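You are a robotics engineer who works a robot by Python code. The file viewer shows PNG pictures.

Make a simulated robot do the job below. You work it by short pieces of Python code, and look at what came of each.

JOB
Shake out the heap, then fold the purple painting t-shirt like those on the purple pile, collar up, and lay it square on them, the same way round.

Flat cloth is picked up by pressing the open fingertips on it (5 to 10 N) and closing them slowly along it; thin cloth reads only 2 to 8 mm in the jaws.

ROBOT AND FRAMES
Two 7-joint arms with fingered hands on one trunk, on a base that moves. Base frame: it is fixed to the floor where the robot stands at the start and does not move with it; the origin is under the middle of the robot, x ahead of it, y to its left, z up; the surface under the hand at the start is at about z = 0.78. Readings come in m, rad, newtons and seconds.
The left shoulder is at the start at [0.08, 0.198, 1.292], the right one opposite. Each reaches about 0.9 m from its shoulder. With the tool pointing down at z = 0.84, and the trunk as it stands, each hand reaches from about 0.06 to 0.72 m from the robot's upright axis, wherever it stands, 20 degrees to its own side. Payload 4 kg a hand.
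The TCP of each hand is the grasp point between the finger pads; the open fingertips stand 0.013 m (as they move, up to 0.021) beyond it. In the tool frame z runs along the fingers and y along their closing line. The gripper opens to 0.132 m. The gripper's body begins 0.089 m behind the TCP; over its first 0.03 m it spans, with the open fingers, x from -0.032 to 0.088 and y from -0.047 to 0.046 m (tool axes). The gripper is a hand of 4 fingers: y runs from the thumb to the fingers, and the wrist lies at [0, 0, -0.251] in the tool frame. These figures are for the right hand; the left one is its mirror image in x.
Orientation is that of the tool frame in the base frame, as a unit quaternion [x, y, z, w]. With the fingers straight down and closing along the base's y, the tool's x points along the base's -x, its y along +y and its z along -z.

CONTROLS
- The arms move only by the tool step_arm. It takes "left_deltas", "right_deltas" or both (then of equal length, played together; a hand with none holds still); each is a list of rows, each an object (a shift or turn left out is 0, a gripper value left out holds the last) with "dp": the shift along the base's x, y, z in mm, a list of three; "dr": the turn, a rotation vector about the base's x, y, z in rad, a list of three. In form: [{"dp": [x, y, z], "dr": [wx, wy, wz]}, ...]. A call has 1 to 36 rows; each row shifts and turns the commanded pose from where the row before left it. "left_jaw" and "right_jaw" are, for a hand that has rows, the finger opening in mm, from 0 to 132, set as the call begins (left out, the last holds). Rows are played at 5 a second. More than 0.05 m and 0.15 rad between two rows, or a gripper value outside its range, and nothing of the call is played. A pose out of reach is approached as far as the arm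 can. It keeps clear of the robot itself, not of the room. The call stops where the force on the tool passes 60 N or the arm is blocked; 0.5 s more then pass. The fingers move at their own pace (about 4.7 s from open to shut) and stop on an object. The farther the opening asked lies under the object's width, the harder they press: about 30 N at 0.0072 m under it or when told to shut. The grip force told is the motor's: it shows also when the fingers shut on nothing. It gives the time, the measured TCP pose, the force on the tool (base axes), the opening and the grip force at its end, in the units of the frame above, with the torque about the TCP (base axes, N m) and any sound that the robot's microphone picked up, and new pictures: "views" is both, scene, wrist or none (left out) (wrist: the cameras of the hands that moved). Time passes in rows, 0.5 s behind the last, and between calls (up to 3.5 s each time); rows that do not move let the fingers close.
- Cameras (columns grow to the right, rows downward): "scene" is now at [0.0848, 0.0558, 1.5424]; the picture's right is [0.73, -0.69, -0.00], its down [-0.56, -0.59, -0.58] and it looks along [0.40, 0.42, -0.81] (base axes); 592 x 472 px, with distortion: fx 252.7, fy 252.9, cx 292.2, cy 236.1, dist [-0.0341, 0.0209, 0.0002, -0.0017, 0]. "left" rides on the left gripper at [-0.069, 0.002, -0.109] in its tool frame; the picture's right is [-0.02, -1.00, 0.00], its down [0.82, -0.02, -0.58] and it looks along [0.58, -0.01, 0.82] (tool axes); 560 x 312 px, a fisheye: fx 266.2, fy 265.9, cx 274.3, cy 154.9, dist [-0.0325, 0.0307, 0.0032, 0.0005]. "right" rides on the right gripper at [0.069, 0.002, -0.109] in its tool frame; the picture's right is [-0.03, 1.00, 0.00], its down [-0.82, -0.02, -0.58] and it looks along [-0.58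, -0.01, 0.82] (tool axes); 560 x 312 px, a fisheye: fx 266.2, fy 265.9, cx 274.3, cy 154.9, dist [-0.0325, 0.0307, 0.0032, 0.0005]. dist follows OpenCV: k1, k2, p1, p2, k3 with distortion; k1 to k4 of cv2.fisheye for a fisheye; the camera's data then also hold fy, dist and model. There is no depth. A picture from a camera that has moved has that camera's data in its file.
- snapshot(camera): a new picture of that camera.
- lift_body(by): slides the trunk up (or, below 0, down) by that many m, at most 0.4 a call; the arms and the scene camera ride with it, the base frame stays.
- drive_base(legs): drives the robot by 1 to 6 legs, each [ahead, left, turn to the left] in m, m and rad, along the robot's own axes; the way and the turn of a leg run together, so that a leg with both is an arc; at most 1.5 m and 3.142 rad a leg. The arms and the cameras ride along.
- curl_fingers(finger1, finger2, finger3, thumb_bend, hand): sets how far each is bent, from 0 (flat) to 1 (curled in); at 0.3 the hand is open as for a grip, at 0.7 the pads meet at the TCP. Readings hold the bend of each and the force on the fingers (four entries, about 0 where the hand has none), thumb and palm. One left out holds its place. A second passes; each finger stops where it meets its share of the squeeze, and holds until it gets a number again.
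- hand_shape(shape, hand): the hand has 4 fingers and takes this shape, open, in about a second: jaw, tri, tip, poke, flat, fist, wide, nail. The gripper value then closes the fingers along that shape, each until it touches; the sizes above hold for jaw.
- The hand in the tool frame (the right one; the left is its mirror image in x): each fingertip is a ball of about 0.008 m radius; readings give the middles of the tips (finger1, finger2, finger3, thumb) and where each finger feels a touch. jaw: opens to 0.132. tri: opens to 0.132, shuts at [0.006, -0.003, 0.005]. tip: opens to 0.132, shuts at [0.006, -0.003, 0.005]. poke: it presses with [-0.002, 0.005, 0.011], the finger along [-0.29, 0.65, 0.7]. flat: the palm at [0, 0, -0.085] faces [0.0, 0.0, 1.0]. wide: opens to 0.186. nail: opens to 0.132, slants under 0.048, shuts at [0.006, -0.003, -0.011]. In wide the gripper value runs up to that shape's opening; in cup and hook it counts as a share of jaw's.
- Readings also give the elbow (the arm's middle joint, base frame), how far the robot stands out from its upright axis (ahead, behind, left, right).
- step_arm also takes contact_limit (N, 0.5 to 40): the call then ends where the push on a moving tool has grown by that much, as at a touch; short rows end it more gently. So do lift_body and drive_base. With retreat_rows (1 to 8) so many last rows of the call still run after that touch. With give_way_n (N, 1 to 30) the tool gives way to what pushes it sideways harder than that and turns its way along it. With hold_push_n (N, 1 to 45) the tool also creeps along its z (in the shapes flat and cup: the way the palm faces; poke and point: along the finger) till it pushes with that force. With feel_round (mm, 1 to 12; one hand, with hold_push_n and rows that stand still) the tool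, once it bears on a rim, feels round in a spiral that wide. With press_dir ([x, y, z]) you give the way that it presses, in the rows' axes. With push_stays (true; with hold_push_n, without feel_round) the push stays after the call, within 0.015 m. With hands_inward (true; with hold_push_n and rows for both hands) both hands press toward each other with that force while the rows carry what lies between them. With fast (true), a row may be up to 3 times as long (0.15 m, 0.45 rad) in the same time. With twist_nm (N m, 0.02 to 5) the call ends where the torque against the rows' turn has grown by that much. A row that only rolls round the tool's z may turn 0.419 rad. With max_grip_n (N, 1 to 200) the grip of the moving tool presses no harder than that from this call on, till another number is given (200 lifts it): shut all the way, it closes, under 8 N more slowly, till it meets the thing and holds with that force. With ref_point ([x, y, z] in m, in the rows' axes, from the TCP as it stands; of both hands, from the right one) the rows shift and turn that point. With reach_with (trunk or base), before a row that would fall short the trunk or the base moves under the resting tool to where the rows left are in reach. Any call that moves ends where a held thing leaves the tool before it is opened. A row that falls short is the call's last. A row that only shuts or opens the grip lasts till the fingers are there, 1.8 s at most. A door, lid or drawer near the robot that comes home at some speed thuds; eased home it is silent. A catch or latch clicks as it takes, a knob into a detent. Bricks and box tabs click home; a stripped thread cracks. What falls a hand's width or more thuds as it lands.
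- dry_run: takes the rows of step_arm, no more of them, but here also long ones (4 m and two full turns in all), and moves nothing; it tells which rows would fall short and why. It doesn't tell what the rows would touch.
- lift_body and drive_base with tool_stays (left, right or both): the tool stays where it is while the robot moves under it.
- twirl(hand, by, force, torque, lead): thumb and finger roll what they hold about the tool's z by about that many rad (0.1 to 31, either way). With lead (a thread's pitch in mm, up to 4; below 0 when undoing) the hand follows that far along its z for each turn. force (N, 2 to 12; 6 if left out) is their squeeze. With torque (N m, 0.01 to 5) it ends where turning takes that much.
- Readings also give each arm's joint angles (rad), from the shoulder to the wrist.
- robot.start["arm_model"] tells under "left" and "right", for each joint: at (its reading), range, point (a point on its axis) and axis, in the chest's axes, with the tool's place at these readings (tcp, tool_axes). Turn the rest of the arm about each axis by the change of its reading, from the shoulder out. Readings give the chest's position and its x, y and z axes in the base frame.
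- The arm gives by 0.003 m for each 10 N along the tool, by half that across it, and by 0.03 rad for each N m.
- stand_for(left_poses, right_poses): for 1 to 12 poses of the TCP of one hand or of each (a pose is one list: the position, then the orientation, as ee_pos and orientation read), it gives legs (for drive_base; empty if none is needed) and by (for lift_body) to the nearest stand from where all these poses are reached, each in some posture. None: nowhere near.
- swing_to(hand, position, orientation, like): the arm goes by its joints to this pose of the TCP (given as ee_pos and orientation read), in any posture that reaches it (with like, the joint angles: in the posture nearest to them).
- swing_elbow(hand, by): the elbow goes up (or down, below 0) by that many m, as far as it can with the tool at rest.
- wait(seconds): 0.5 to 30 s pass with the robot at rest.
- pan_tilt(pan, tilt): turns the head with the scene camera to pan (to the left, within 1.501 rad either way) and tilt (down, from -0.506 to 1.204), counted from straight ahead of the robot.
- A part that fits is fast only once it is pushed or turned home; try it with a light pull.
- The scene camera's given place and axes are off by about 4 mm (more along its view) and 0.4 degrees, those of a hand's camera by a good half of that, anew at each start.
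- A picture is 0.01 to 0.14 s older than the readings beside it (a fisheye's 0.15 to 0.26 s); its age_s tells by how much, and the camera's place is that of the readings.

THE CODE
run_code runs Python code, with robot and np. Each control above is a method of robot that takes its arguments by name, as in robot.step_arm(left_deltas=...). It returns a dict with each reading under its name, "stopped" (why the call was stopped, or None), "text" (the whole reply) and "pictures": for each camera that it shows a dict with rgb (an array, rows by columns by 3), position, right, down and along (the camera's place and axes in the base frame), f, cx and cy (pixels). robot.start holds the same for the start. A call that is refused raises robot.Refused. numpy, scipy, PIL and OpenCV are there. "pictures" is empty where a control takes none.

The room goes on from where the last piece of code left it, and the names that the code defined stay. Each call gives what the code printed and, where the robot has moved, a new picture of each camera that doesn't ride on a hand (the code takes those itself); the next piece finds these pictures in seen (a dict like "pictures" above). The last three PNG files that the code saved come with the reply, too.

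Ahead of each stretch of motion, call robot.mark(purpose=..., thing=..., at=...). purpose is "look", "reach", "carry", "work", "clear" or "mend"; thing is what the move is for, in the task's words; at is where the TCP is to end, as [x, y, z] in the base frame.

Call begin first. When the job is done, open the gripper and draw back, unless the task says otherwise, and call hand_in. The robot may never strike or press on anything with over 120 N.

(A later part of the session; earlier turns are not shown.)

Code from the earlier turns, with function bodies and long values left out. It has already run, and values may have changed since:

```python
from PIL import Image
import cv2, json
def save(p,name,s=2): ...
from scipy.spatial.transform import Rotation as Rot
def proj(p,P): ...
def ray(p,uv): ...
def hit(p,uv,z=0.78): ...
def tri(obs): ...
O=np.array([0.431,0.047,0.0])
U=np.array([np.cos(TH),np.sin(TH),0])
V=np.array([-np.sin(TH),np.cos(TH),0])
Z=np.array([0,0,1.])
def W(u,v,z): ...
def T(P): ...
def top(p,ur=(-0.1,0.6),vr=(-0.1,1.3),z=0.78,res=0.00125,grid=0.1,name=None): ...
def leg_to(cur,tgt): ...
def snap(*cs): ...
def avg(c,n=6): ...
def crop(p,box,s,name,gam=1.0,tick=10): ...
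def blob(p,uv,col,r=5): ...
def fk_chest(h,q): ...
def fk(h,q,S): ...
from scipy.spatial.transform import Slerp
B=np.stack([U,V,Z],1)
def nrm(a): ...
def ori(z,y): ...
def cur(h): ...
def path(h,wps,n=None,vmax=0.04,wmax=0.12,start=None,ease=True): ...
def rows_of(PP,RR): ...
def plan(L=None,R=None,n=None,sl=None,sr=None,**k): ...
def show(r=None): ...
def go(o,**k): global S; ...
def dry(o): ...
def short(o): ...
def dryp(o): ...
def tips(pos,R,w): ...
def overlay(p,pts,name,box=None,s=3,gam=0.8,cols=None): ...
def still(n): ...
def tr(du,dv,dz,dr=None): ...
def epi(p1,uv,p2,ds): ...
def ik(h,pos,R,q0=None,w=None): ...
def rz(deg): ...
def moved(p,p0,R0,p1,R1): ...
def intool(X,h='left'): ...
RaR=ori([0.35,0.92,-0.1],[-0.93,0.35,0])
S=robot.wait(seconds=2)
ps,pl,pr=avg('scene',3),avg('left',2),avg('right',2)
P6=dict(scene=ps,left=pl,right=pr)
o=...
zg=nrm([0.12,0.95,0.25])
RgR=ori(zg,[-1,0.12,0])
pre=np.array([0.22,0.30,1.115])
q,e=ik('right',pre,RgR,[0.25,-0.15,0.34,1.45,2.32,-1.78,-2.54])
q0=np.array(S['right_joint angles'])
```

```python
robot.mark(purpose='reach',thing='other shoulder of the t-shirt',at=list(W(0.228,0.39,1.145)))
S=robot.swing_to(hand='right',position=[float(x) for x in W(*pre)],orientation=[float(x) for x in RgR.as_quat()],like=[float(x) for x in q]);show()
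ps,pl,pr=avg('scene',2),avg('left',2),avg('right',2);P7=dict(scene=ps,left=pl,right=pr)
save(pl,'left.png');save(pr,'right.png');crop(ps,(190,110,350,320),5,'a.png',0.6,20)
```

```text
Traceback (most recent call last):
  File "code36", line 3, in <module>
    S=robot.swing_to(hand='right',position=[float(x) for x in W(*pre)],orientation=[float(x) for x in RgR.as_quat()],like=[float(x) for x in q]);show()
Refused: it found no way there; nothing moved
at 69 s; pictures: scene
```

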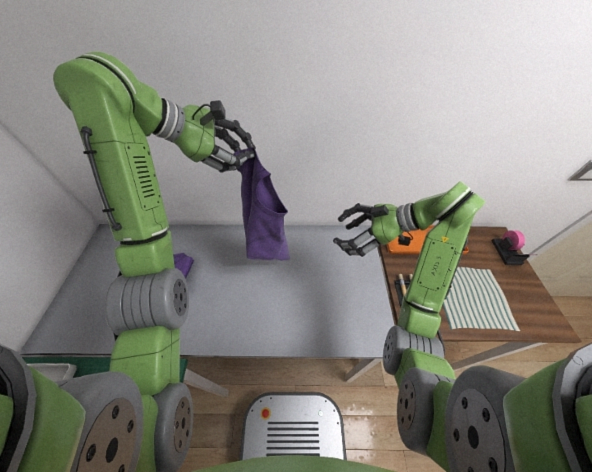

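```python
def dev(h,qa,qb):
    P=np.array([T(fk(h,qa+(qb-qa)*t,S)[0]) for t in np.linspace(0,1,21)])
    a,b=P[0],P[-1];s=np.clip((P-a)@(b-a)/((b-a)@(b-a)),0,1)
    return np.linalg.norm(P-(a+s[:,None]*(b-a)),axis=1).max(),min(a[2],b[2])-P[:,2].min(),P
for qm in ([0.0,-0.2,0.45,1.6,2.6,-0.5,-1.9],[0.05,-0.2,0.4,1.6,2.5,-0.3,-1.9],[0.1,-0.2,0.4,1.55,2.4,-0.6,-2.0],[0.0,-0.25,0.4,1.65,2.5,0.2,-1.7]):
    qm=np.array(qm);d1=dev('right',q0,qm);d2=dev('right',qm,q)
    print(qm,np.round(d1[:2],3),np.round(d2[:2],3));print(d1[2][::5].round(2).tolist(),d2[2][::5].round(2).tolist())
```

```text
[ 0.   -0.2   0.45  1.6   2.6  -0.5  -1.9 ] [0.225 0.071] [0.033 0.   ]
[[0.21, 0.22, 1.15], [0.31, 0.12, 1.08], [0.38, 0.05, 1.12], [0.4, 0.08, 1.22], [0.34, 0.22, 1.28]] [[0.34, 0.22, 1.28], [0.32, 0.25, 1.27], [0.29, 0.28, 1.24], [0.26, 0.3, 1.19], [0.22, 0.3, 1.12]]
[ 0.05 -0.2   0.4   1.6   2.5  -0.3  -1.9 ] [0.194 0.085] [0.052 0.   ]
[[0.21, 0.22, 1.15], [0.3, 0.11, 1.07], [0.37, 0.03, 1.09], [0.39, 0.04, 1.17], [0.36, 0.17, 1.22]] [[0.36, 0.17, 1.22], [0.34, 0.21, 1.24], [0.31, 0.26, 1.22], [0.27, 0.29, 1.18], [0.22, 0.3, 1.12]]
[ 0.1  -0.2   0.4   1.55  2.4  -0.6  -2.  ] [0.235 0.084] [0.035 0.   ]
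[[0.21, 0.22, 1.15], [0.31, 0.09, 1.07], [0.37, -0.0, 1.11], [0.39, 0.03, 1.2], [0.34, 0.2, 1.22]] [[0.34, 0.2, 1.22], [0.32, 0.24, 1.22], [0.29, 0.27, 1.2], [0.26, 0.29, 1.16], [0.22, 0.3, 1.12]]
[ 0.   -0.25  0.4   1.65  2.5   0.2  -1.7 ] [0.118 0.098] [0.094 0.   ]
[[0.21, 0.22, 1.15], [0.28, 0.14, 1.06], [0.34, 0.07, 1.05], [0.37, 0.06, 1.09], [0.37, 0.13, 1.14]] [[0.37, 0.13, 1.14], [0.37, 0.17, 1.2], [0.34, 0.23, 1.21], [0.28, 0.28, 1.19], [0.22, 0.3, 1.12]]
at 69 s; pictures: none, as the robot has not moved
```

```python
from scipy.optimize import minimize
def cost(qm):
    d1=dev('right',q0,qm);d2=dev('right',qm,q)
    P=np.vstack([d1[2],d2[2]]);L=np.linalg.norm(np.diff(P,axis=0),axis=1).sum()
    return L+0.05*(np.abs(qm-q0).sum()+np.abs(qm-q).sum())+20*(max(0,d1[0]-0.13)+max(0,d2[0]-0.13)+max(0,d1[1]-0.025)+max(0,d2[1]-0.025)+max(0,P[:,0].max()-0.41)+max(0,P[:,1].max()-0.305)+max(0,qm[4]-2.75)+max(0,-0.25-qm[1])+max(0,abs(qm[5])-0.6)+max(0,qm[2]-1.3))
res=minimize(cost,np.array([0.0,-0.2,0.5,1.7,2.7,0.2,-1.7]),method='Nelder-Mead',options=dict(maxfev=600))
qm=res.x;d1=dev('right',q0,qm);d2=dev('right',qm,q);print(qm.round(2),res.fun,np.round(d1[:2],3),np.round(d2[:2],3));print(d1[2][::5].round(2).tolist(),d2[2][::5].round(2).tolist())
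```

```text
[-0.01 -0.11  0.82  1.62  2.68  0.58 -0.77] 1.3528370345719682 [0.13  0.025] [0.051 0.   ]
[[0.21, 0.22, 1.15], [0.3, 0.16, 1.13], [0.37, 0.11, 1.17], [0.41, 0.09, 1.27], [0.4, 0.12, 1.39]] [[0.4, 0.12, 1.39], [0.39, 0.13, 1.4], [0.36, 0.19, 1.37], [0.3, 0.26, 1.26], [0.22, 0.3, 1.12]]
at 69 s; pictures: none, as the robot has not moved
```

```python
from scipy.optimize import least_squares
def through(h,qa,qb,via,n,q5mid=None):
    pa=T(fk(h,qa,S)[0]);pb=T(fk(h,qb,S)[0]);PP=[];RR=[];qq=[];qs=qa[:4].copy()
    for t in np.linspace(0,1,n+1):
        tp=(1-t)**2*pa+2*t*(1-t)*np.array(via)+t*t*pb
        qr=qa+(qb-qa)*t
        if q5mid is not None: qr[4]+=(q5mid-(qa[4]+qb[4])/2)*np.sin(np.pi*t)
        f=lambda x:np.concatenate([(T(fk(h,np.r_[x,qr[4:]],S)[0])-tp)*10,0.05*(x-qr[:4])])
        qs=least_squares(f,qs).x;qf=np.r_[qs,qr[4:]];p,M,_,_=fk(h,qf,S)
        PP.append(T(p));RR.append(Rot.from_matrix(M));qq.append(qf)
    PP=np.array(PP);p0,R0=cur(h);w=np.linspace(1,0,n+1)
    PP+=np.outer(w,p0-PP[0]);d=(R0*RR[0].inv()).as_rotvec()
    return PP,Rot.concatenate([Rot.from_rotvec(d*w[i])*RR[i] for i in range(n+1)]),np.array(qq)
for via,q5m in (((0.5,0.1,1.2),2.5),((0.5,0.05,1.2),2.4),((0.52,0.1,1.25),2.6)):
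    PP,RR,qq=through('right',q0,q,via,36,q5m);rows=rows_of(PP,RR)
    print(max(np.linalg.norm(r['dr']) for r in rows),qq[::6].round(2).tolist());dryp(dict(right_deltas=rows))
```

```text
0.22767930314742288 [[0.3, 0.2, 0.29, 1.92, 2.86, 2.86, -0.7], [0.06, 0.03, 0.39, 2.08, 2.71, 2.04, -0.99], [-0.12, -0.11, 0.34, 2.02, 2.58, 1.22, -1.28], [-0.12, -0.19, 0.27, 1.85, 2.5, 0.4, -1.57], [0.03, -0.18, 0.22, 1.62, 2.47, -0.42, -1.87], [0.2, -0.08, 0.21, 1.39, 2.48, -1.23, -2.16], [0.23, 0.07, 0.27, 1.21, 2.51, -2.05, -2.45]]
    every row is in reach
0.23350594962322313 [[0.3, 0.2, 0.29, 1.92, 2.86, 2.86, -0.7], [0.06, 0.02, 0.4, 2.09, 2.66, 2.04, -0.99], [-0.12, -0.11, 0.34, 2.02, 2.5, 1.22, -1.28], [-0.09, -0.19, 0.26, 1.84, 2.4, 0.4, -1.57], [0.08, -0.18, 0.22, 1.64, 2.38, -0.42, -1.87], [0.24, -0.09, 0.22, 1.41, 2.43, -1.23, -2.16], [0.23, 0.07, 0.27, 1.21, 2.51, -2.05, -2.45]]
    every row is in reach
0.22870541260339639 [[0.3, 0.2, 0.29, 1.92, 2.86, 2.86, -0.7], [0.08, 0.05, 0.4, 2.07, 2.76, 2.04, -0.99], [-0.09, -0.08, 0.36, 2.02, 2.67, 1.22, -1.28], [-0.11, -0.15, 0.28, 1.85, 2.6, 0.4, -1.57], [0.02, -0.14, 0.23, 1.61, 2.55, -0.42, -1.87], [0.18, -0.06, 0.22, 1.37, 2.53, -1.23, -2.16], [0.23, 0.07, 0.27, 1.21, 2.51, -2.05, -2.45]]
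    every row is in reach
at 69 s; pictures: scene
```

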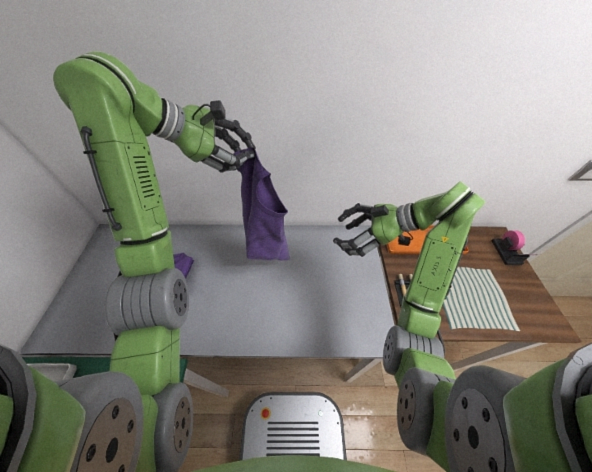

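```python
RgR=ori(zg,[1,-0.12,0])
q,e=ik('right',pre,RgR,[0.23,0.07,0.27,1.21,2.51,-2.05,0.7]);print(q.round(2),e)
PP,RR,qq=through('right',q0,q,(0.5,0.1,1.2),36,2.5);rows=rows_of(PP,RR)
mx=max(np.linalg.norm(r['dr']) for r in rows);print(mx)
t=robot.dry_run(right_deltas=rows)['text'];print(t[:200])
if t.startswith('every') and mx<0.15:
    go(dict(right_deltas=rows),right_jaw=34)
    ps,pl,pr=avg('scene',2),avg('left',2),avg('right',2);P7=dict(scene=ps,left=pl,right=pr)
    save(pl,'left.png');save(pr,'right.png');crop(ps,(190,110,350,320),5,'a.png',0.6,20)
```

```text
[ 0.23  0.07  0.27  1.21  2.51 -2.05  0.69] 5.59387751782703e-07
0.17131536422562452
every row is in reach
right fingertips at the last pose, as now bent (base frame): [[0.569, 0.412, 1.134], [0.567, 0.42, 1.099], [0.502, 0.406, 1.099], [0.505, 0.397, 1.134]]
at 69 s; pictures: scene
```

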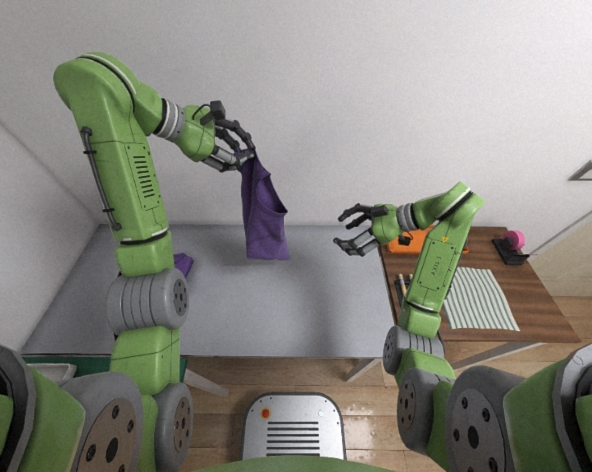

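```python
PP,RR,qq=through('right',q0,q,(0.5,0.1,1.2),72,2.5)
d=np.array([(RR[i+1]*RR[i].inv()).magnitude() for i in range(72)]);s=np.r_[0,np.cumsum(d)];print(s[-1])
ss=np.linspace(0,s[-1],37);ss[-1]=s[-1]
rows=rows_of(np.stack([np.interp(ss,s,PP[:,i]) for i in range(3)],1),Slerp(s,RR)(ss))
mx=max(np.linalg.norm(r['dr']) for r in rows);print(mx)
t=robot.dry_run(right_deltas=rows)['text'];print(t[:100])
if t.startswith('every'):
    go(dict(right_deltas=rows),right_jaw=34,**({} if mx<0.15 else dict(fast=True)))
    ps,pl,pr=avg('scene',2),avg('left',2),avg('right',2);P7=dict(scene=ps,left=pl,right=pr)
    save(pl,'left.png');save(pr,'right.png');crop(ps,(190,110,350,320),5,'a.png',0.6,20)
```

```text
3.581880090864257
0.09949658454404232
every row is in reach
right fingertips at the last pose, as now bent (base frame): [[0.569, 0.412, 1
t 77.9 stopped None
left [0.2808 0.4597 1.3396] z [ 0.42 -0.6  -0.68] y [0.88 0.08 0.47] F [-1.8  0.   0. ] w 0.0 gf 30.3 ff [0.1, 0.0, 0.0, 0.1, 0.0, 0.0] 
   q [0.157, 0.103, 1.503, 0.918, 1.827, -2.557, 1.299] elb [-0.03  0.58  1.28]
right [0.22   0.3005 1.1156] z [0.12 0.96 0.26] y [ 0.99 -0.12  0.  ] F [ 2.2 -0.7  0.7] w 0.0326 gf 0.0 ff [0.1, 0.1, 0.1, 0.0, 0.0, 0.1] 
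   q [0.237, 0.202, -0.031, 1.41, 2.519, -2.047, 0.721] elb [-0.11  0.13  1.08]
  > right joints allow a turn about the tool's z of: [2.269, -3.665]
  > stops so far: 1
at 78 s; pictures: scene, left.png, right.png, a.png
```

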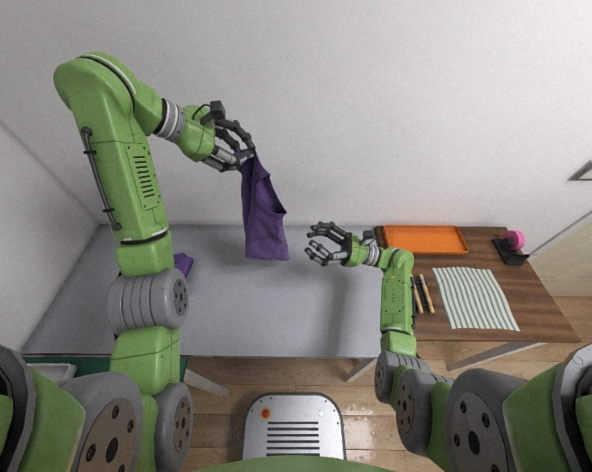

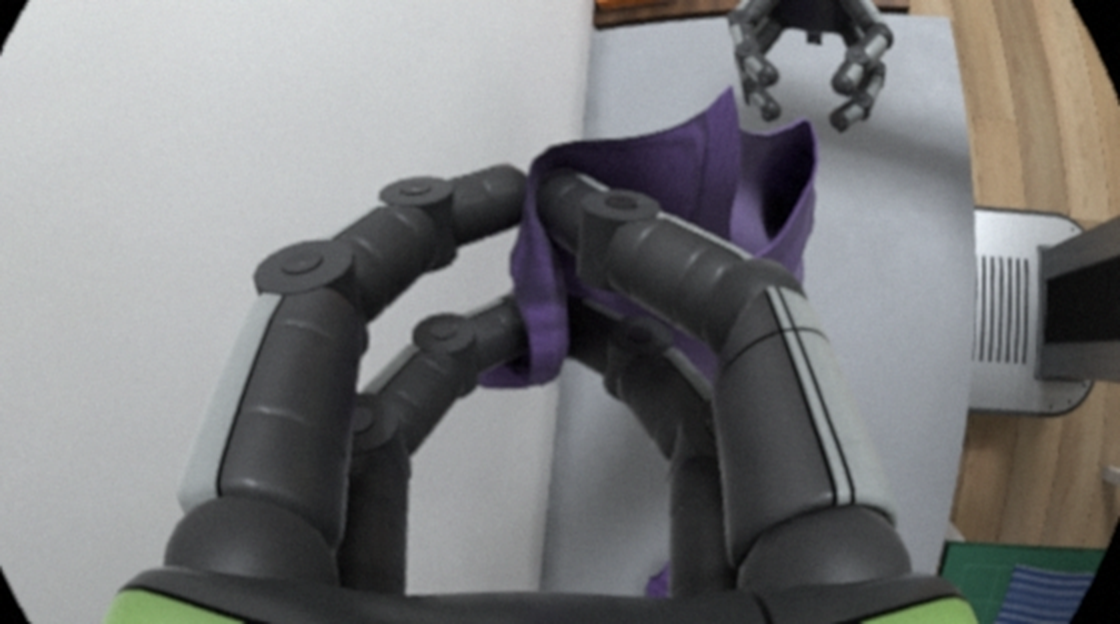

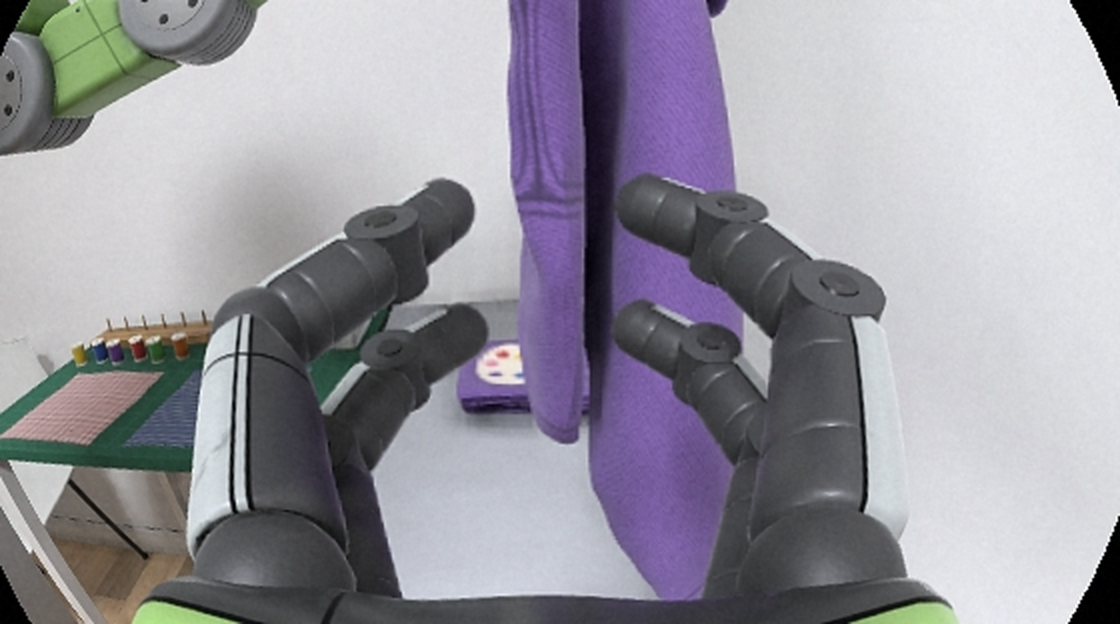

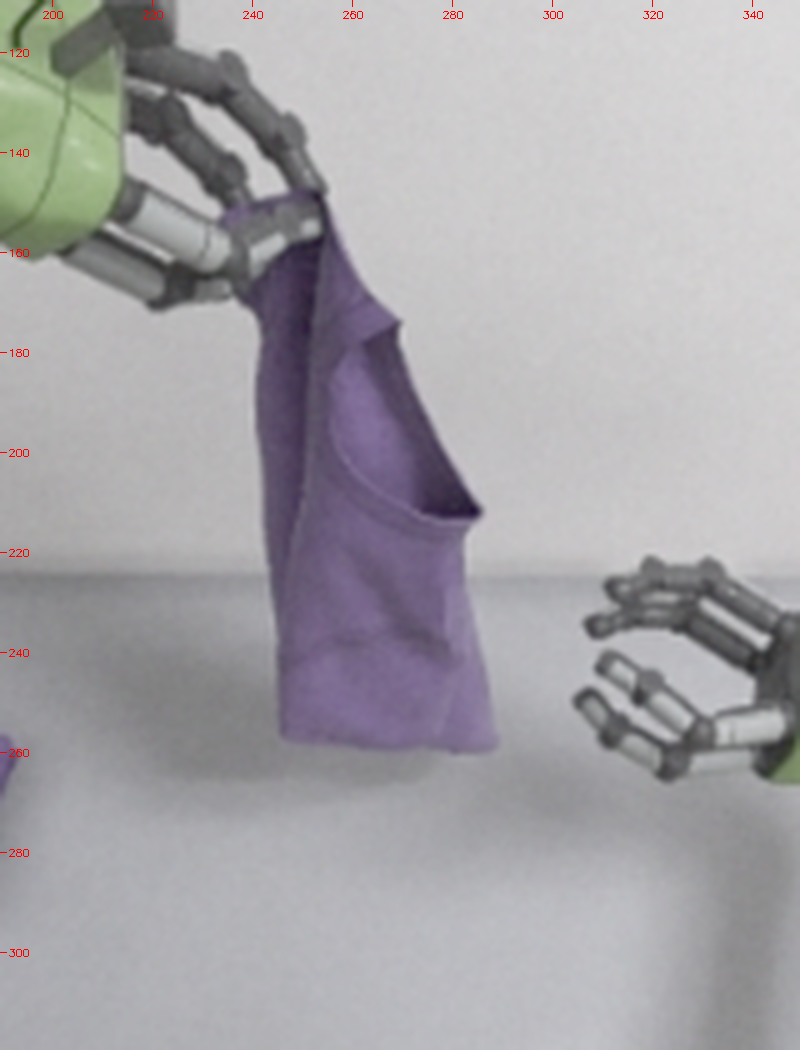

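```python
for n,o in dict(sh=[(P7['right'],(273,99)),(P6['right'],(302,144)),(P7['scene'],(279,238))],sh2=[(P7['right'],(273,99)),(P7['scene'],(279,238))],
   cuff=[(P7['right'],(284,221)),(P6['right'],(305,50)),(P7['scene'],(277,259))],collL=[(P7['scene'],(286,212)),(P7['left'],(403,60))]).items():
    X,e=tri(o);print(n,T(X).round(3),intool(T(X),'right').round(3),e)
# body fold: edges in two right-camera views, at height 1.14
def hz(p,x,z):
    ys=np.arange(0,312,2);d=ray(p,np.stack([np.full(len(ys),x),ys],1));return d
def tangent(p,uv):
    d=B.T@ray(p,uv)[0];c=T(p['position']);return c[:2],nrm(d[:2])
def inter(a,b):
    t=np.linalg.solve(np.stack([a[1],-b[1]],1),b[0]-a[0]);return a[0]+t[0]*a[1]
print(inter(tangent(P7['right'],(367,90)),tangent(P6['right'],(234,140))),inter(tangent(P7['right'],(306,90)),tangent(P6['right'],(282,140))),inter(tangent(P7['right'],(337,90)),tangent(P6['right'],(258,140))))
print(T(P7['right']['position']),T(P6['right']['position']))
```

```text
sh [0.229 0.387 1.123] [-0.015 -0.002  0.086] [array([-0.6,  2. ]), array([ 3.8, -1.6]), array([ 0.1, -2.2])]
sh2 [0.227 0.388 1.122] [-0.016 -0.004  0.086] [array([-3.6,  2.9]), array([ 0. , -1.4])]
cuff [0.237 0.4   0.999] [-0.139  0.005  0.068] [array([-2. ,  1.2]), array([ 0.1, -0.4]), array([-0.2, -0.9])]
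collL [0.221 0.368 1.225] [ 0.089 -0.008  0.093] [array([-0.4,  0.3]), array([-0.6, -1.2])]
[0.37336346 0.51138623] [0.25598941 0.38485957] [0.35843863 0.59298093]
[0.20661351 0.1777555  1.1556    ] [0.18274337 0.09803608 1.1709    ]
at 78 s; pictures: none, as the robot has not moved
```

```python
RgR=ori([0.24,0.93,0.27],[1,-0.25,0])
o=plan(R=[((0.224,0.365,1.134),RgR),((0.229,0.405,1.142),RgR)],vmax=0.015);dryp(o)
go(o,right_jaw=31)
pr=avg('right',2);crop(pr,(150,0,400,240),4,'right.png',0.8,20)
ps,=snap('scene');crop(ps,(220,140,350,290),6,'a.png',0.6,20)
```

```text
every row is in reach
t 80.5 stopped None
left [0.2807 0.46   1.3396] z [ 0.42 -0.6  -0.68] y [0.88 0.08 0.47] F [-1.8 -0.2  0.3] w 0.0 gf 29.9 ff [0.0, 0.0, 0.0, 0.1, 0.1, 0.0] 
   q [0.157, 0.105, 1.503, 0.918, 1.827, -2.557, 1.299] elb [-0.03  0.58  1.28]
right [0.2287 0.4055 1.142 ] z [0.24 0.93 0.27] y [ 0.97 -0.24 -0.01] F [ 3.3 -0.2 -0.8] w 0.0308 gf 0.0 ff [0.0, 0.1, 0.0, 0.0, 0.0, 0.0] 
   q [-0.044, 0.077, 0.026, 1.578, 2.25, -1.478, 0.459] elb [-0.14  0.15  1.08]
  > right joints allow a turn about the tool's z of: [2.443, -3.316]
  > stops so far: 1
at 81 s; pictures: scene, right.png, a.png
```

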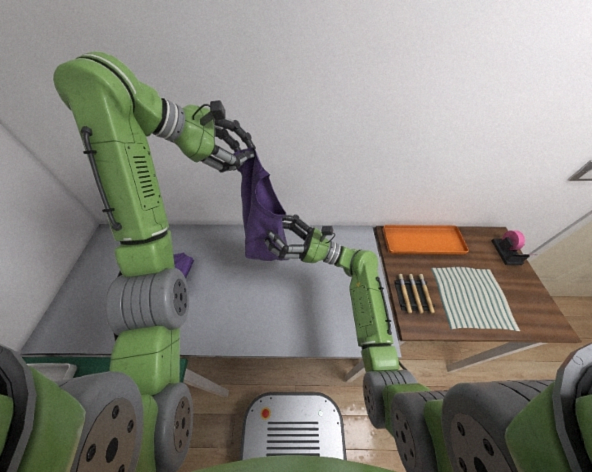

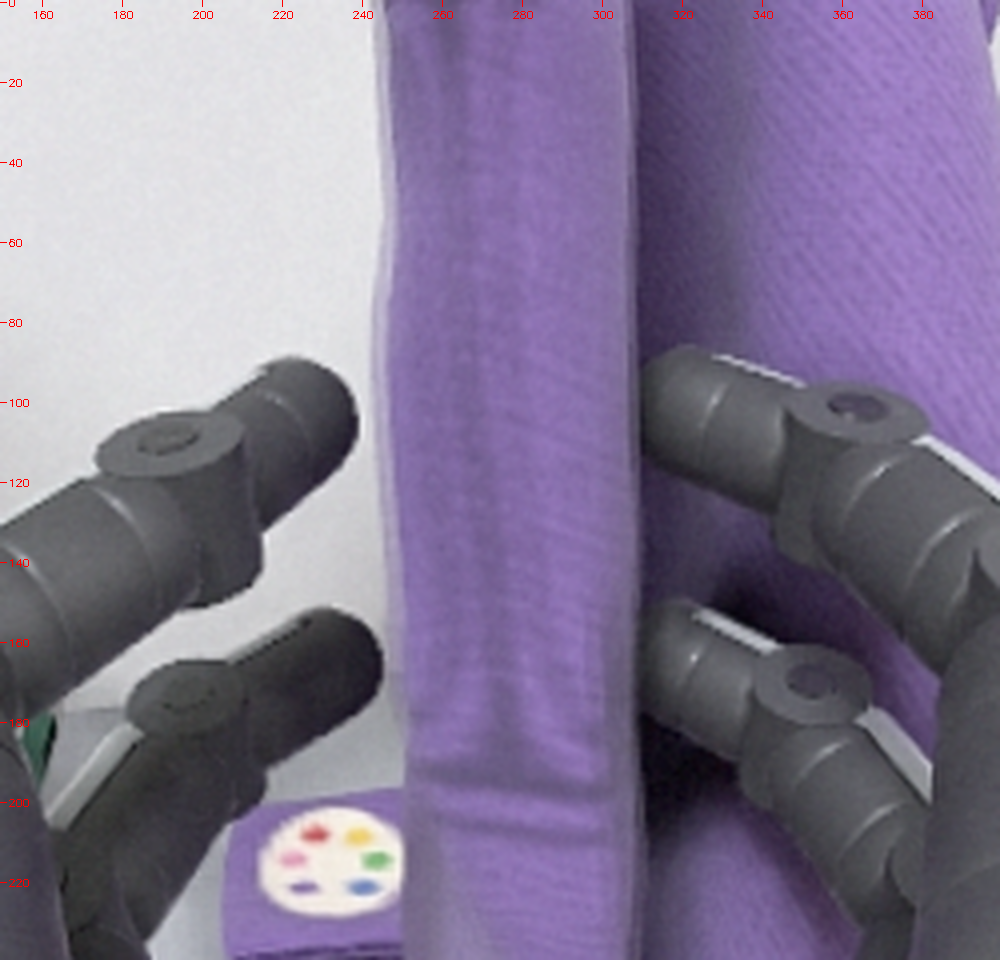

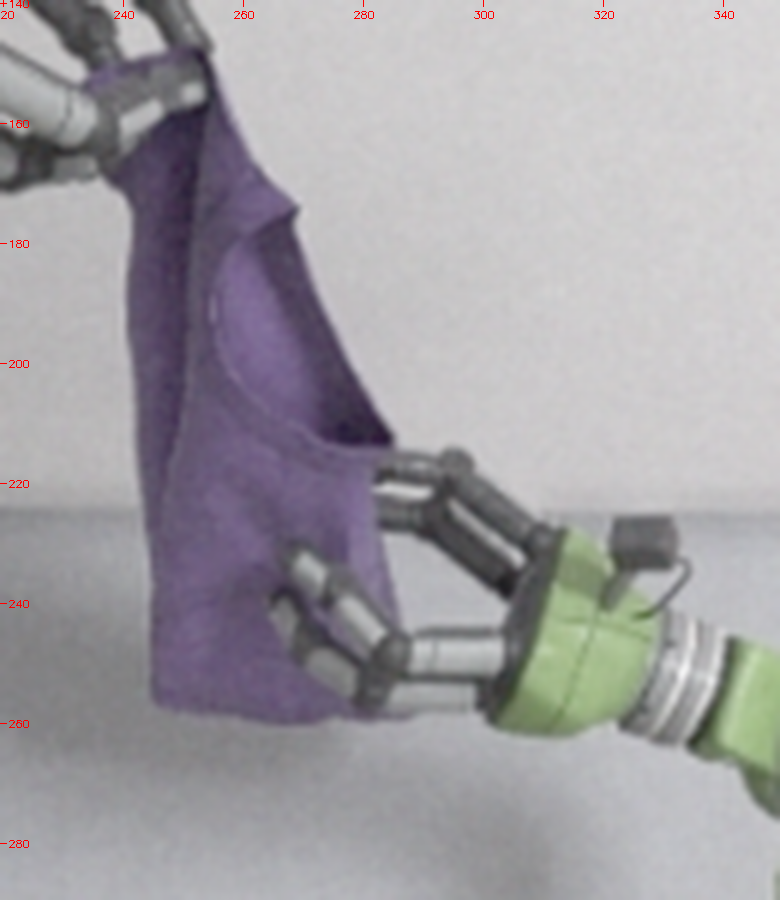

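```python
S=robot.step_arm(right_deltas=still(7),right_jaw=0);show()
def hold(side,inw,fw):
    # side +1 left, -1 right; inw: tilt toward the collar in the cloth plane, fw: forward pitch (deg)
    i=np.radians(inw);f=np.radians(fw)
    return ori([np.cos(i)*np.sin(f),-side*np.sin(i),-np.cos(i)*np.cos(f)],[np.cos(f),0,np.sin(f)])
HL=hold(1,33,30);HR=hold(-1,26,30)
Lw=[((0.29,0.47,1.32),None),((0.30,0.465,1.28),HL)]
Rw=[((0.255,0.31,1.19),ori([0.35,0.85,-0.4],[0.93,-0.3,0.15])),((0.30,0.245,1.28),HR)]
o=plan(L=Lw,R=Rw,wmax=0.1);n=len(o['left_deltas'])
a,_=path('left',Lw,n=n,wmax=0.1);b,_=path('right',Rw,n=n,wmax=0.1);print(np.linalg.norm(a-b,axis=1).round(3))
def ok(o):
    t=robot.dry_run(**o)['text']
    if not t.startswith('every'): print(t[:400])
    return t.startswith('every')
if ok(o) and np.linalg.norm(a-b,axis=1).max()<0.226:
    robot.mark(purpose='work',thing='t-shirt: spread by the shoulders and shake out',at=list(W(0.30,0.245,1.28)))
    go(o)
ps,pl,pr=avg('scene',2),avg('left',2),avg('right',2)
save(pl,'left.png');save(pr,'right.png');crop(ps,(180,110,400,330),5,'a.png',0.6,20)
```

```text
t 84.0 stopped None
left [0.2807 0.46   1.3396] z [ 0.42 -0.6  -0.68] y [0.88 0.08 0.47] F [-1.9 -0.3  0.3] w 0.0 gf 29.8 ff [0.0, 0.1, 0.0, 0.0, 0.0, 0.0] 
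   q [0.157, 0.105, 1.503, 0.918, 1.827, -2.557, 1.299] elb [-0.03  0.58  1.28]
right [0.2286 0.4054 1.1419] z [0.24 0.93 0.27] y [ 0.97 -0.25 -0.01] F [ 3.4 -0.3 -0.8] w 0.0 gf 29.7 ff [0.1, 0.1, 0.0, 0.0, 0.1, 0.0] 
   q [-0.044, 0.077, 0.026, 1.578, 2.25, -1.478, 0.459] elb [-0.14  0.15  1.08]
  > right joints allow a turn about the tool's z of: [2.443, -3.316]
  > stops so far: 1
[0.212 0.211 0.209 0.208 0.207 0.206 0.206 0.205 0.205 0.205 0.205 0.205
 0.206 0.208 0.21  0.212 0.216 0.219 0.22 ]
t 88.1 stopped None
left [0.2994 0.4652 1.2804] z [ 0.41 -0.55 -0.73] y [0.87 0.   0.49] F [-0.5  0.1  2.6] w 0.0 gf 30.6 ff [0.0, 0.0, 0.1, 0.0, 0.0, 0.0] 
   q [0.131, 0.08, 1.349, 1.016, 1.67, -2.485, 1.096] elb [-0.03  0.57  1.25]
right [0.3006 0.2447 1.2795] z [ 0.45  0.44 -0.78] y [0.87 0.   0.5 ] F [-0.3  0.9 -0.5] w 0.0 gf 29.9 ff [0.0, 0.1, 0.0, 0.0, 0.0, 0.0] 
   q [0.051, 0.251, 0.995, 1.395, 1.857, -2.885, 1.559] elb [0.01 0.14 1.23]
  > left joints allow a turn about the tool's z of: [4.538, -2.094]
  > right joints allow a turn about the tool's z of: [1.92, -4.538]
  > stops so far: 1
at 89 s; pictures: scene, left.png, right.png, a.png
```

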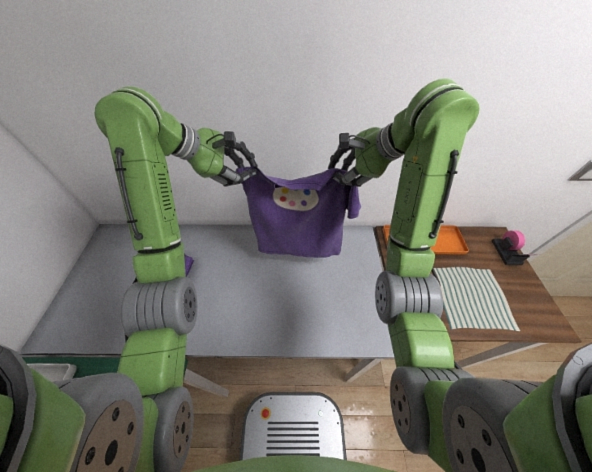

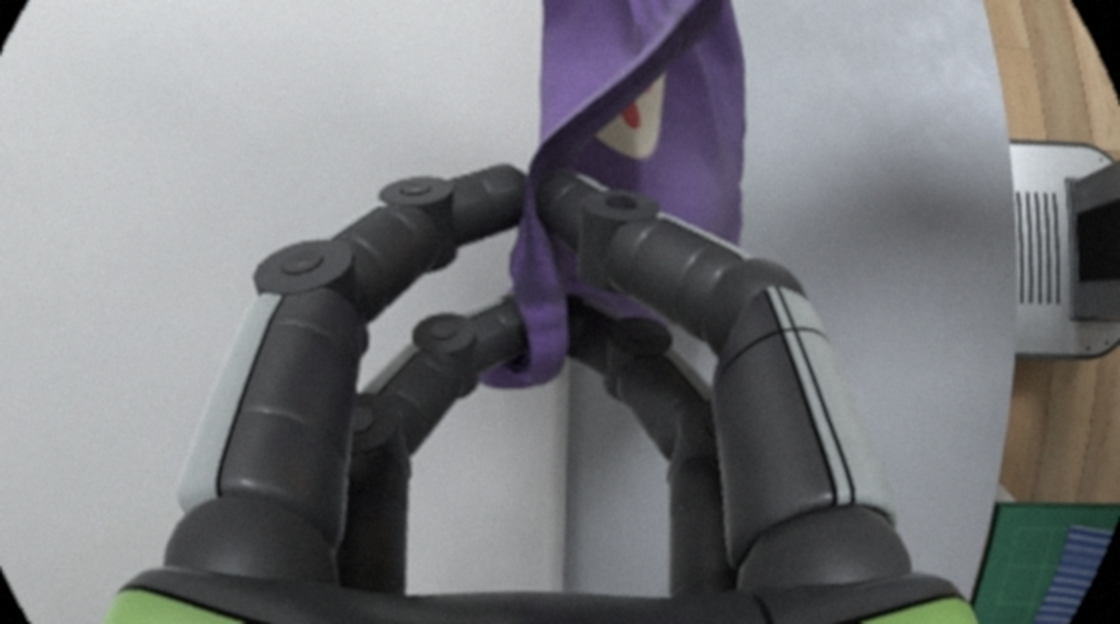

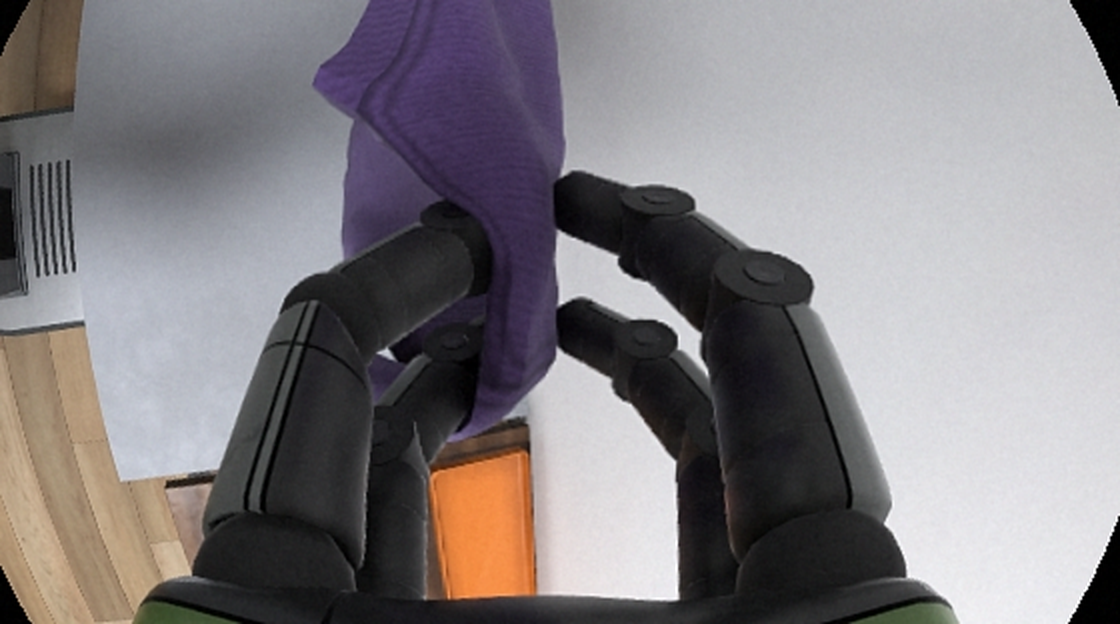

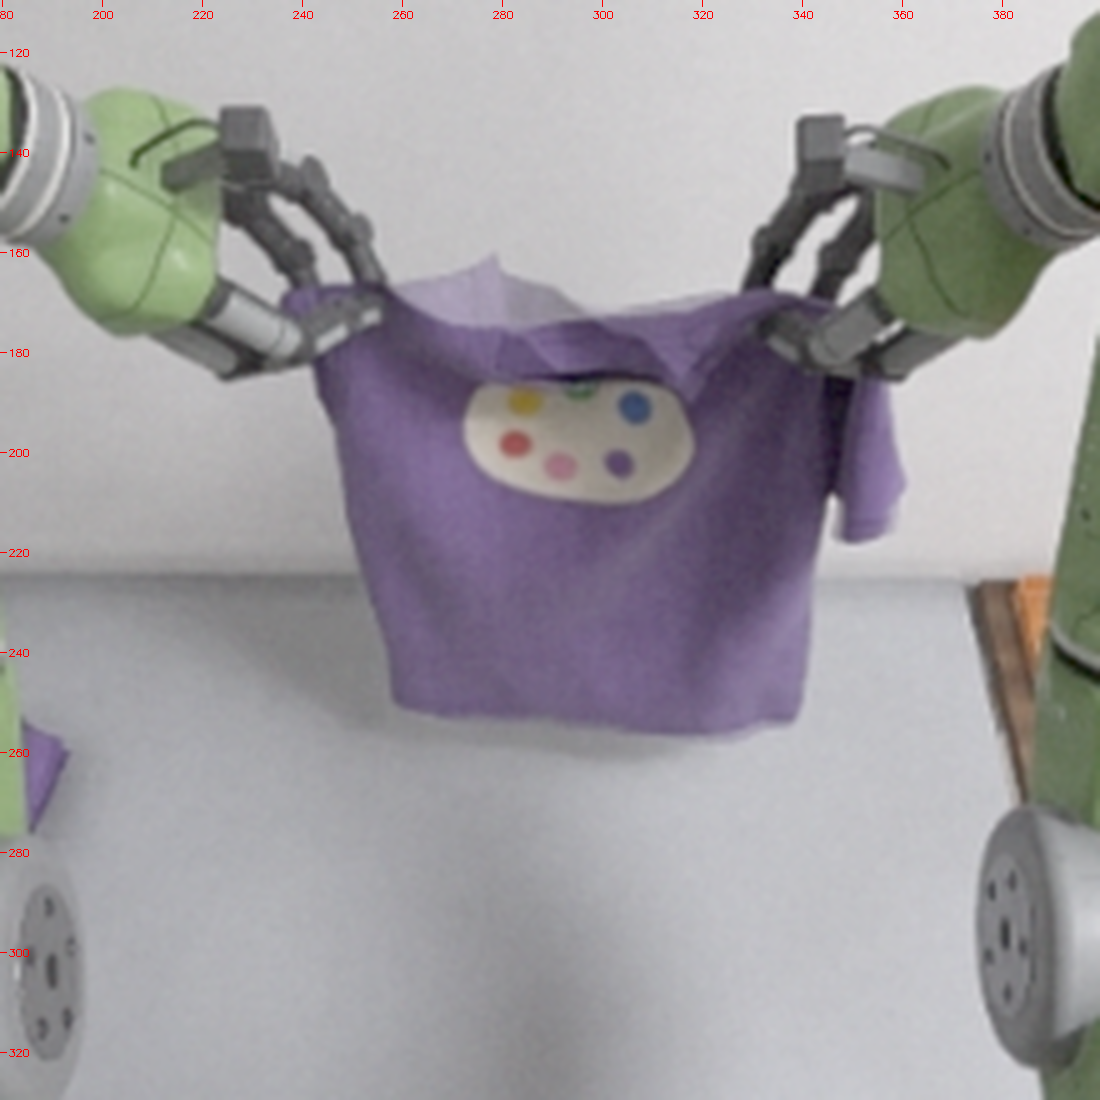

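```python
ps,pl,pr=avg('scene',4),avg('left',2),avg('right',2);P8=dict(scene=ps,left=pl,right=pr)
def front(p,u,vr,zr,res=0.0007,name=None,gam=0.6):
    zs=np.arange(zr[1],zr[0],-res);vs=np.arange(vr[1],vr[0],-res)
    G=O+u*U+vs[None,:,None]*V+zs[:,None,None]*Z
    m=proj(p,G).astype(np.float32);im=cv2.remap(p['rgb'],m[...,0],m[...,1],cv2.INTER_CUBIC)
    im=((im/255.)**gam*255).astype(np.uint8)
    for z in np.arange(np.ceil(zr[0]/0.05)*0.05,zr[1],0.05):
        y=int((zr[1]-z)/res);cv2.line(im,(0,y),(12,y),(255,0,0),1);cv2.putText(im,'%.2f'%z,(14,y+4),0,0.4,(255,0,0),1)
    for v in np.arange(np.ceil(vr[0]/0.05)*0.05,vr[1],0.05):
        x=int((vr[1]-v)/res);cv2.line(im,(x,0),(x,12),(255,0,0),1);cv2.putText(im,'%.2f'%v,(x-12,24),0,0.4,(255,0,0),1)
    if name: Image.fromarray(im).save(name)
    return im
front(ps,0.30,(0.05,0.65),(0.78,1.38),name='a.png')
save(pl,'left.png');save(pr,'right.png')
```

```text
at 89 s; pictures: a.png, left.png, right.png
```

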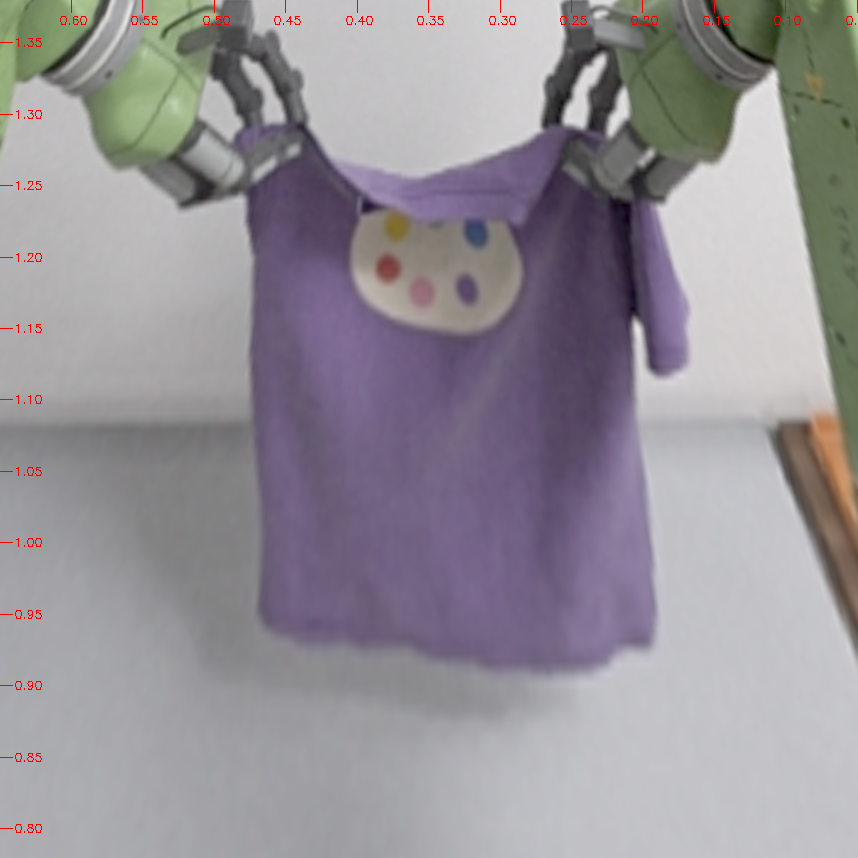

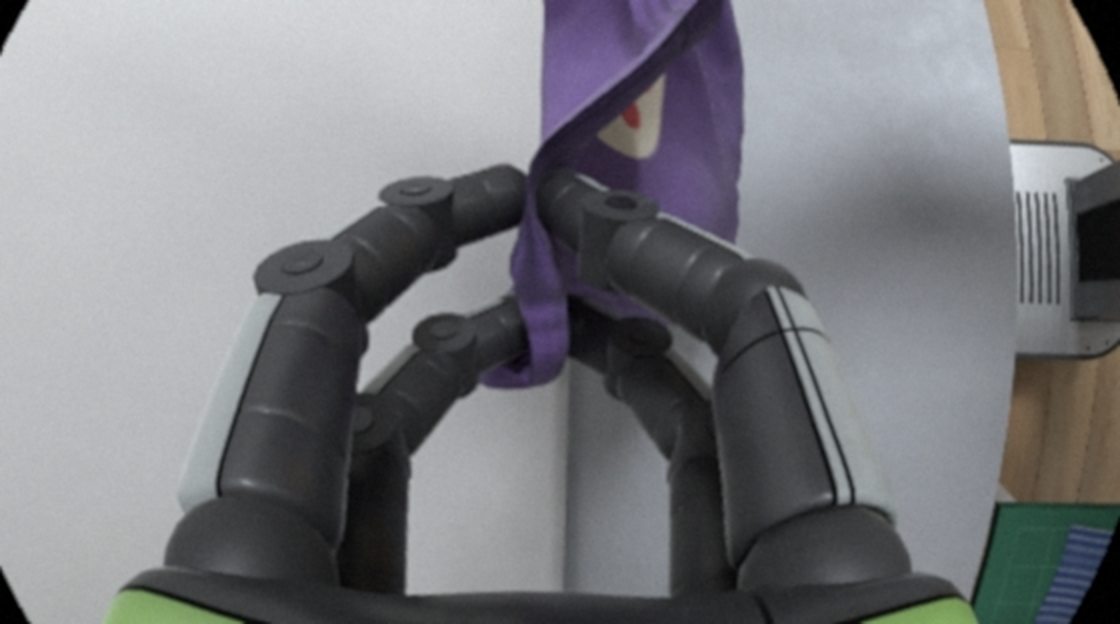

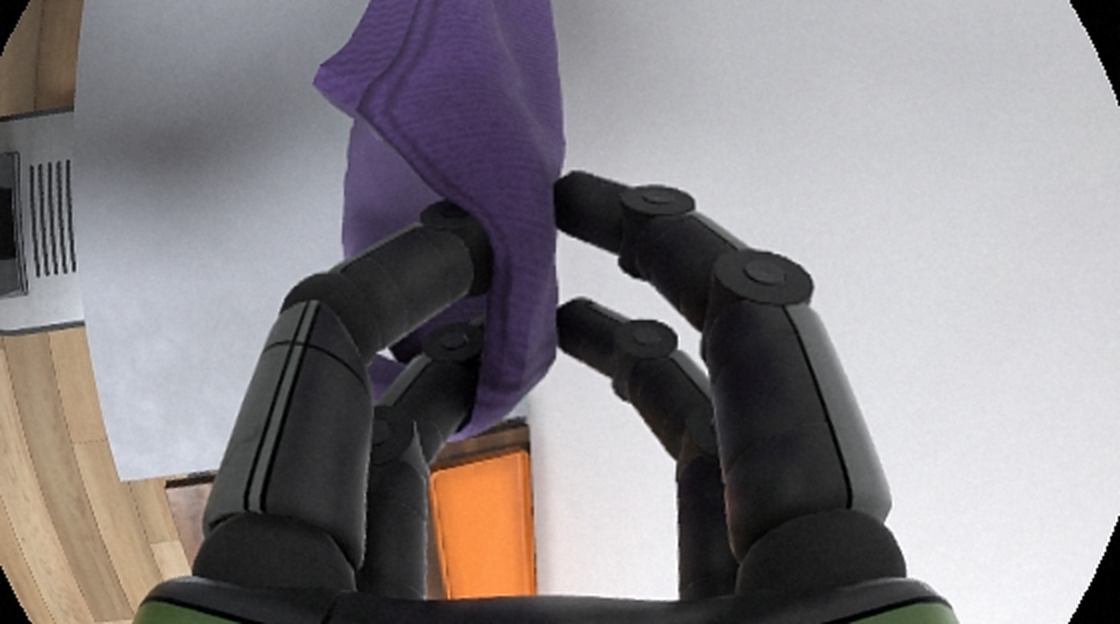

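```python
rows=[]
for i in range(2): rows+=[tr(25,0,-85),tr(0,0,0),tr(-25,0,85),tr(0,0,0)]
o=dict(left_deltas=rows+still(3),right_deltas=rows+still(3))
if ok(o): go(o,fast=True)
c=0.35;hw=0.109
def both(u,z,il,ir,fw,hw=hw,c=c): return ((u,c+hw,z),hold(1,il,fw)),((u,c-hw,z),hold(-1,ir,fw))
def layplan(uend):
    seq=[both(0.43,1.21,33,26,35),both(0.46,1.15,33,26,35),both(0.40,1.07,32,26,32),both(0.27,0.95,30,24,28),both(0.15,0.85,26,22,25),both(uend,0.81,22,18,25)]
    return [s[0] for s in seq],[s[1] for s in seq]
for ue in (0.075,0.04,0.0):
    Lw,Rw=layplan(ue);o=plan(L=Lw,R=Rw,vmax=0.03);print(ue,len(o['left_deltas']),ok(o))
ps,=snap('scene');front(ps,0.30,(0.05,0.65),(0.78,1.38),name='a.png');pl,=snap('left');save(pl,'left.png')
```

```text
t 92.1 stopped None
left [0.2993 0.4653 1.2801] z [ 0.42 -0.55 -0.73] y [0.87 0.   0.5 ] F [-0.2  0.7  2.6] w 0.0 gf 29.8 ff [0.1, 0.0, 0.1, 0.1, 0.1, 0.1] 
   q [0.131, 0.094, 1.299, 1.061, 1.682, -2.499, 1.112] elb [-0.03  0.57  1.25]
right [0.2999 0.2448 1.2803] z [ 0.45  0.44 -0.78] y [0.87 0.   0.5 ] F [-0.7 -0.1 -1.7] w 0.0 gf 30.3 ff [0.0, 0.0, 0.0, 0.0, 0.1, 0.1] 
   q [0.051, 0.183, 1.103, 1.311, 1.716, -2.74, 1.4] elb [-0.    0.14  1.24]
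  > left joints allow a turn about the tool's z of: [4.538, -2.094]
  > right joints allow a turn about the tool's z of: [1.92, -4.538]
  > stops so far: 1
0.075 30 True
0.04 31 True
0.0 32 True
at 94 s; pictures: scene, a.png, left.png
```

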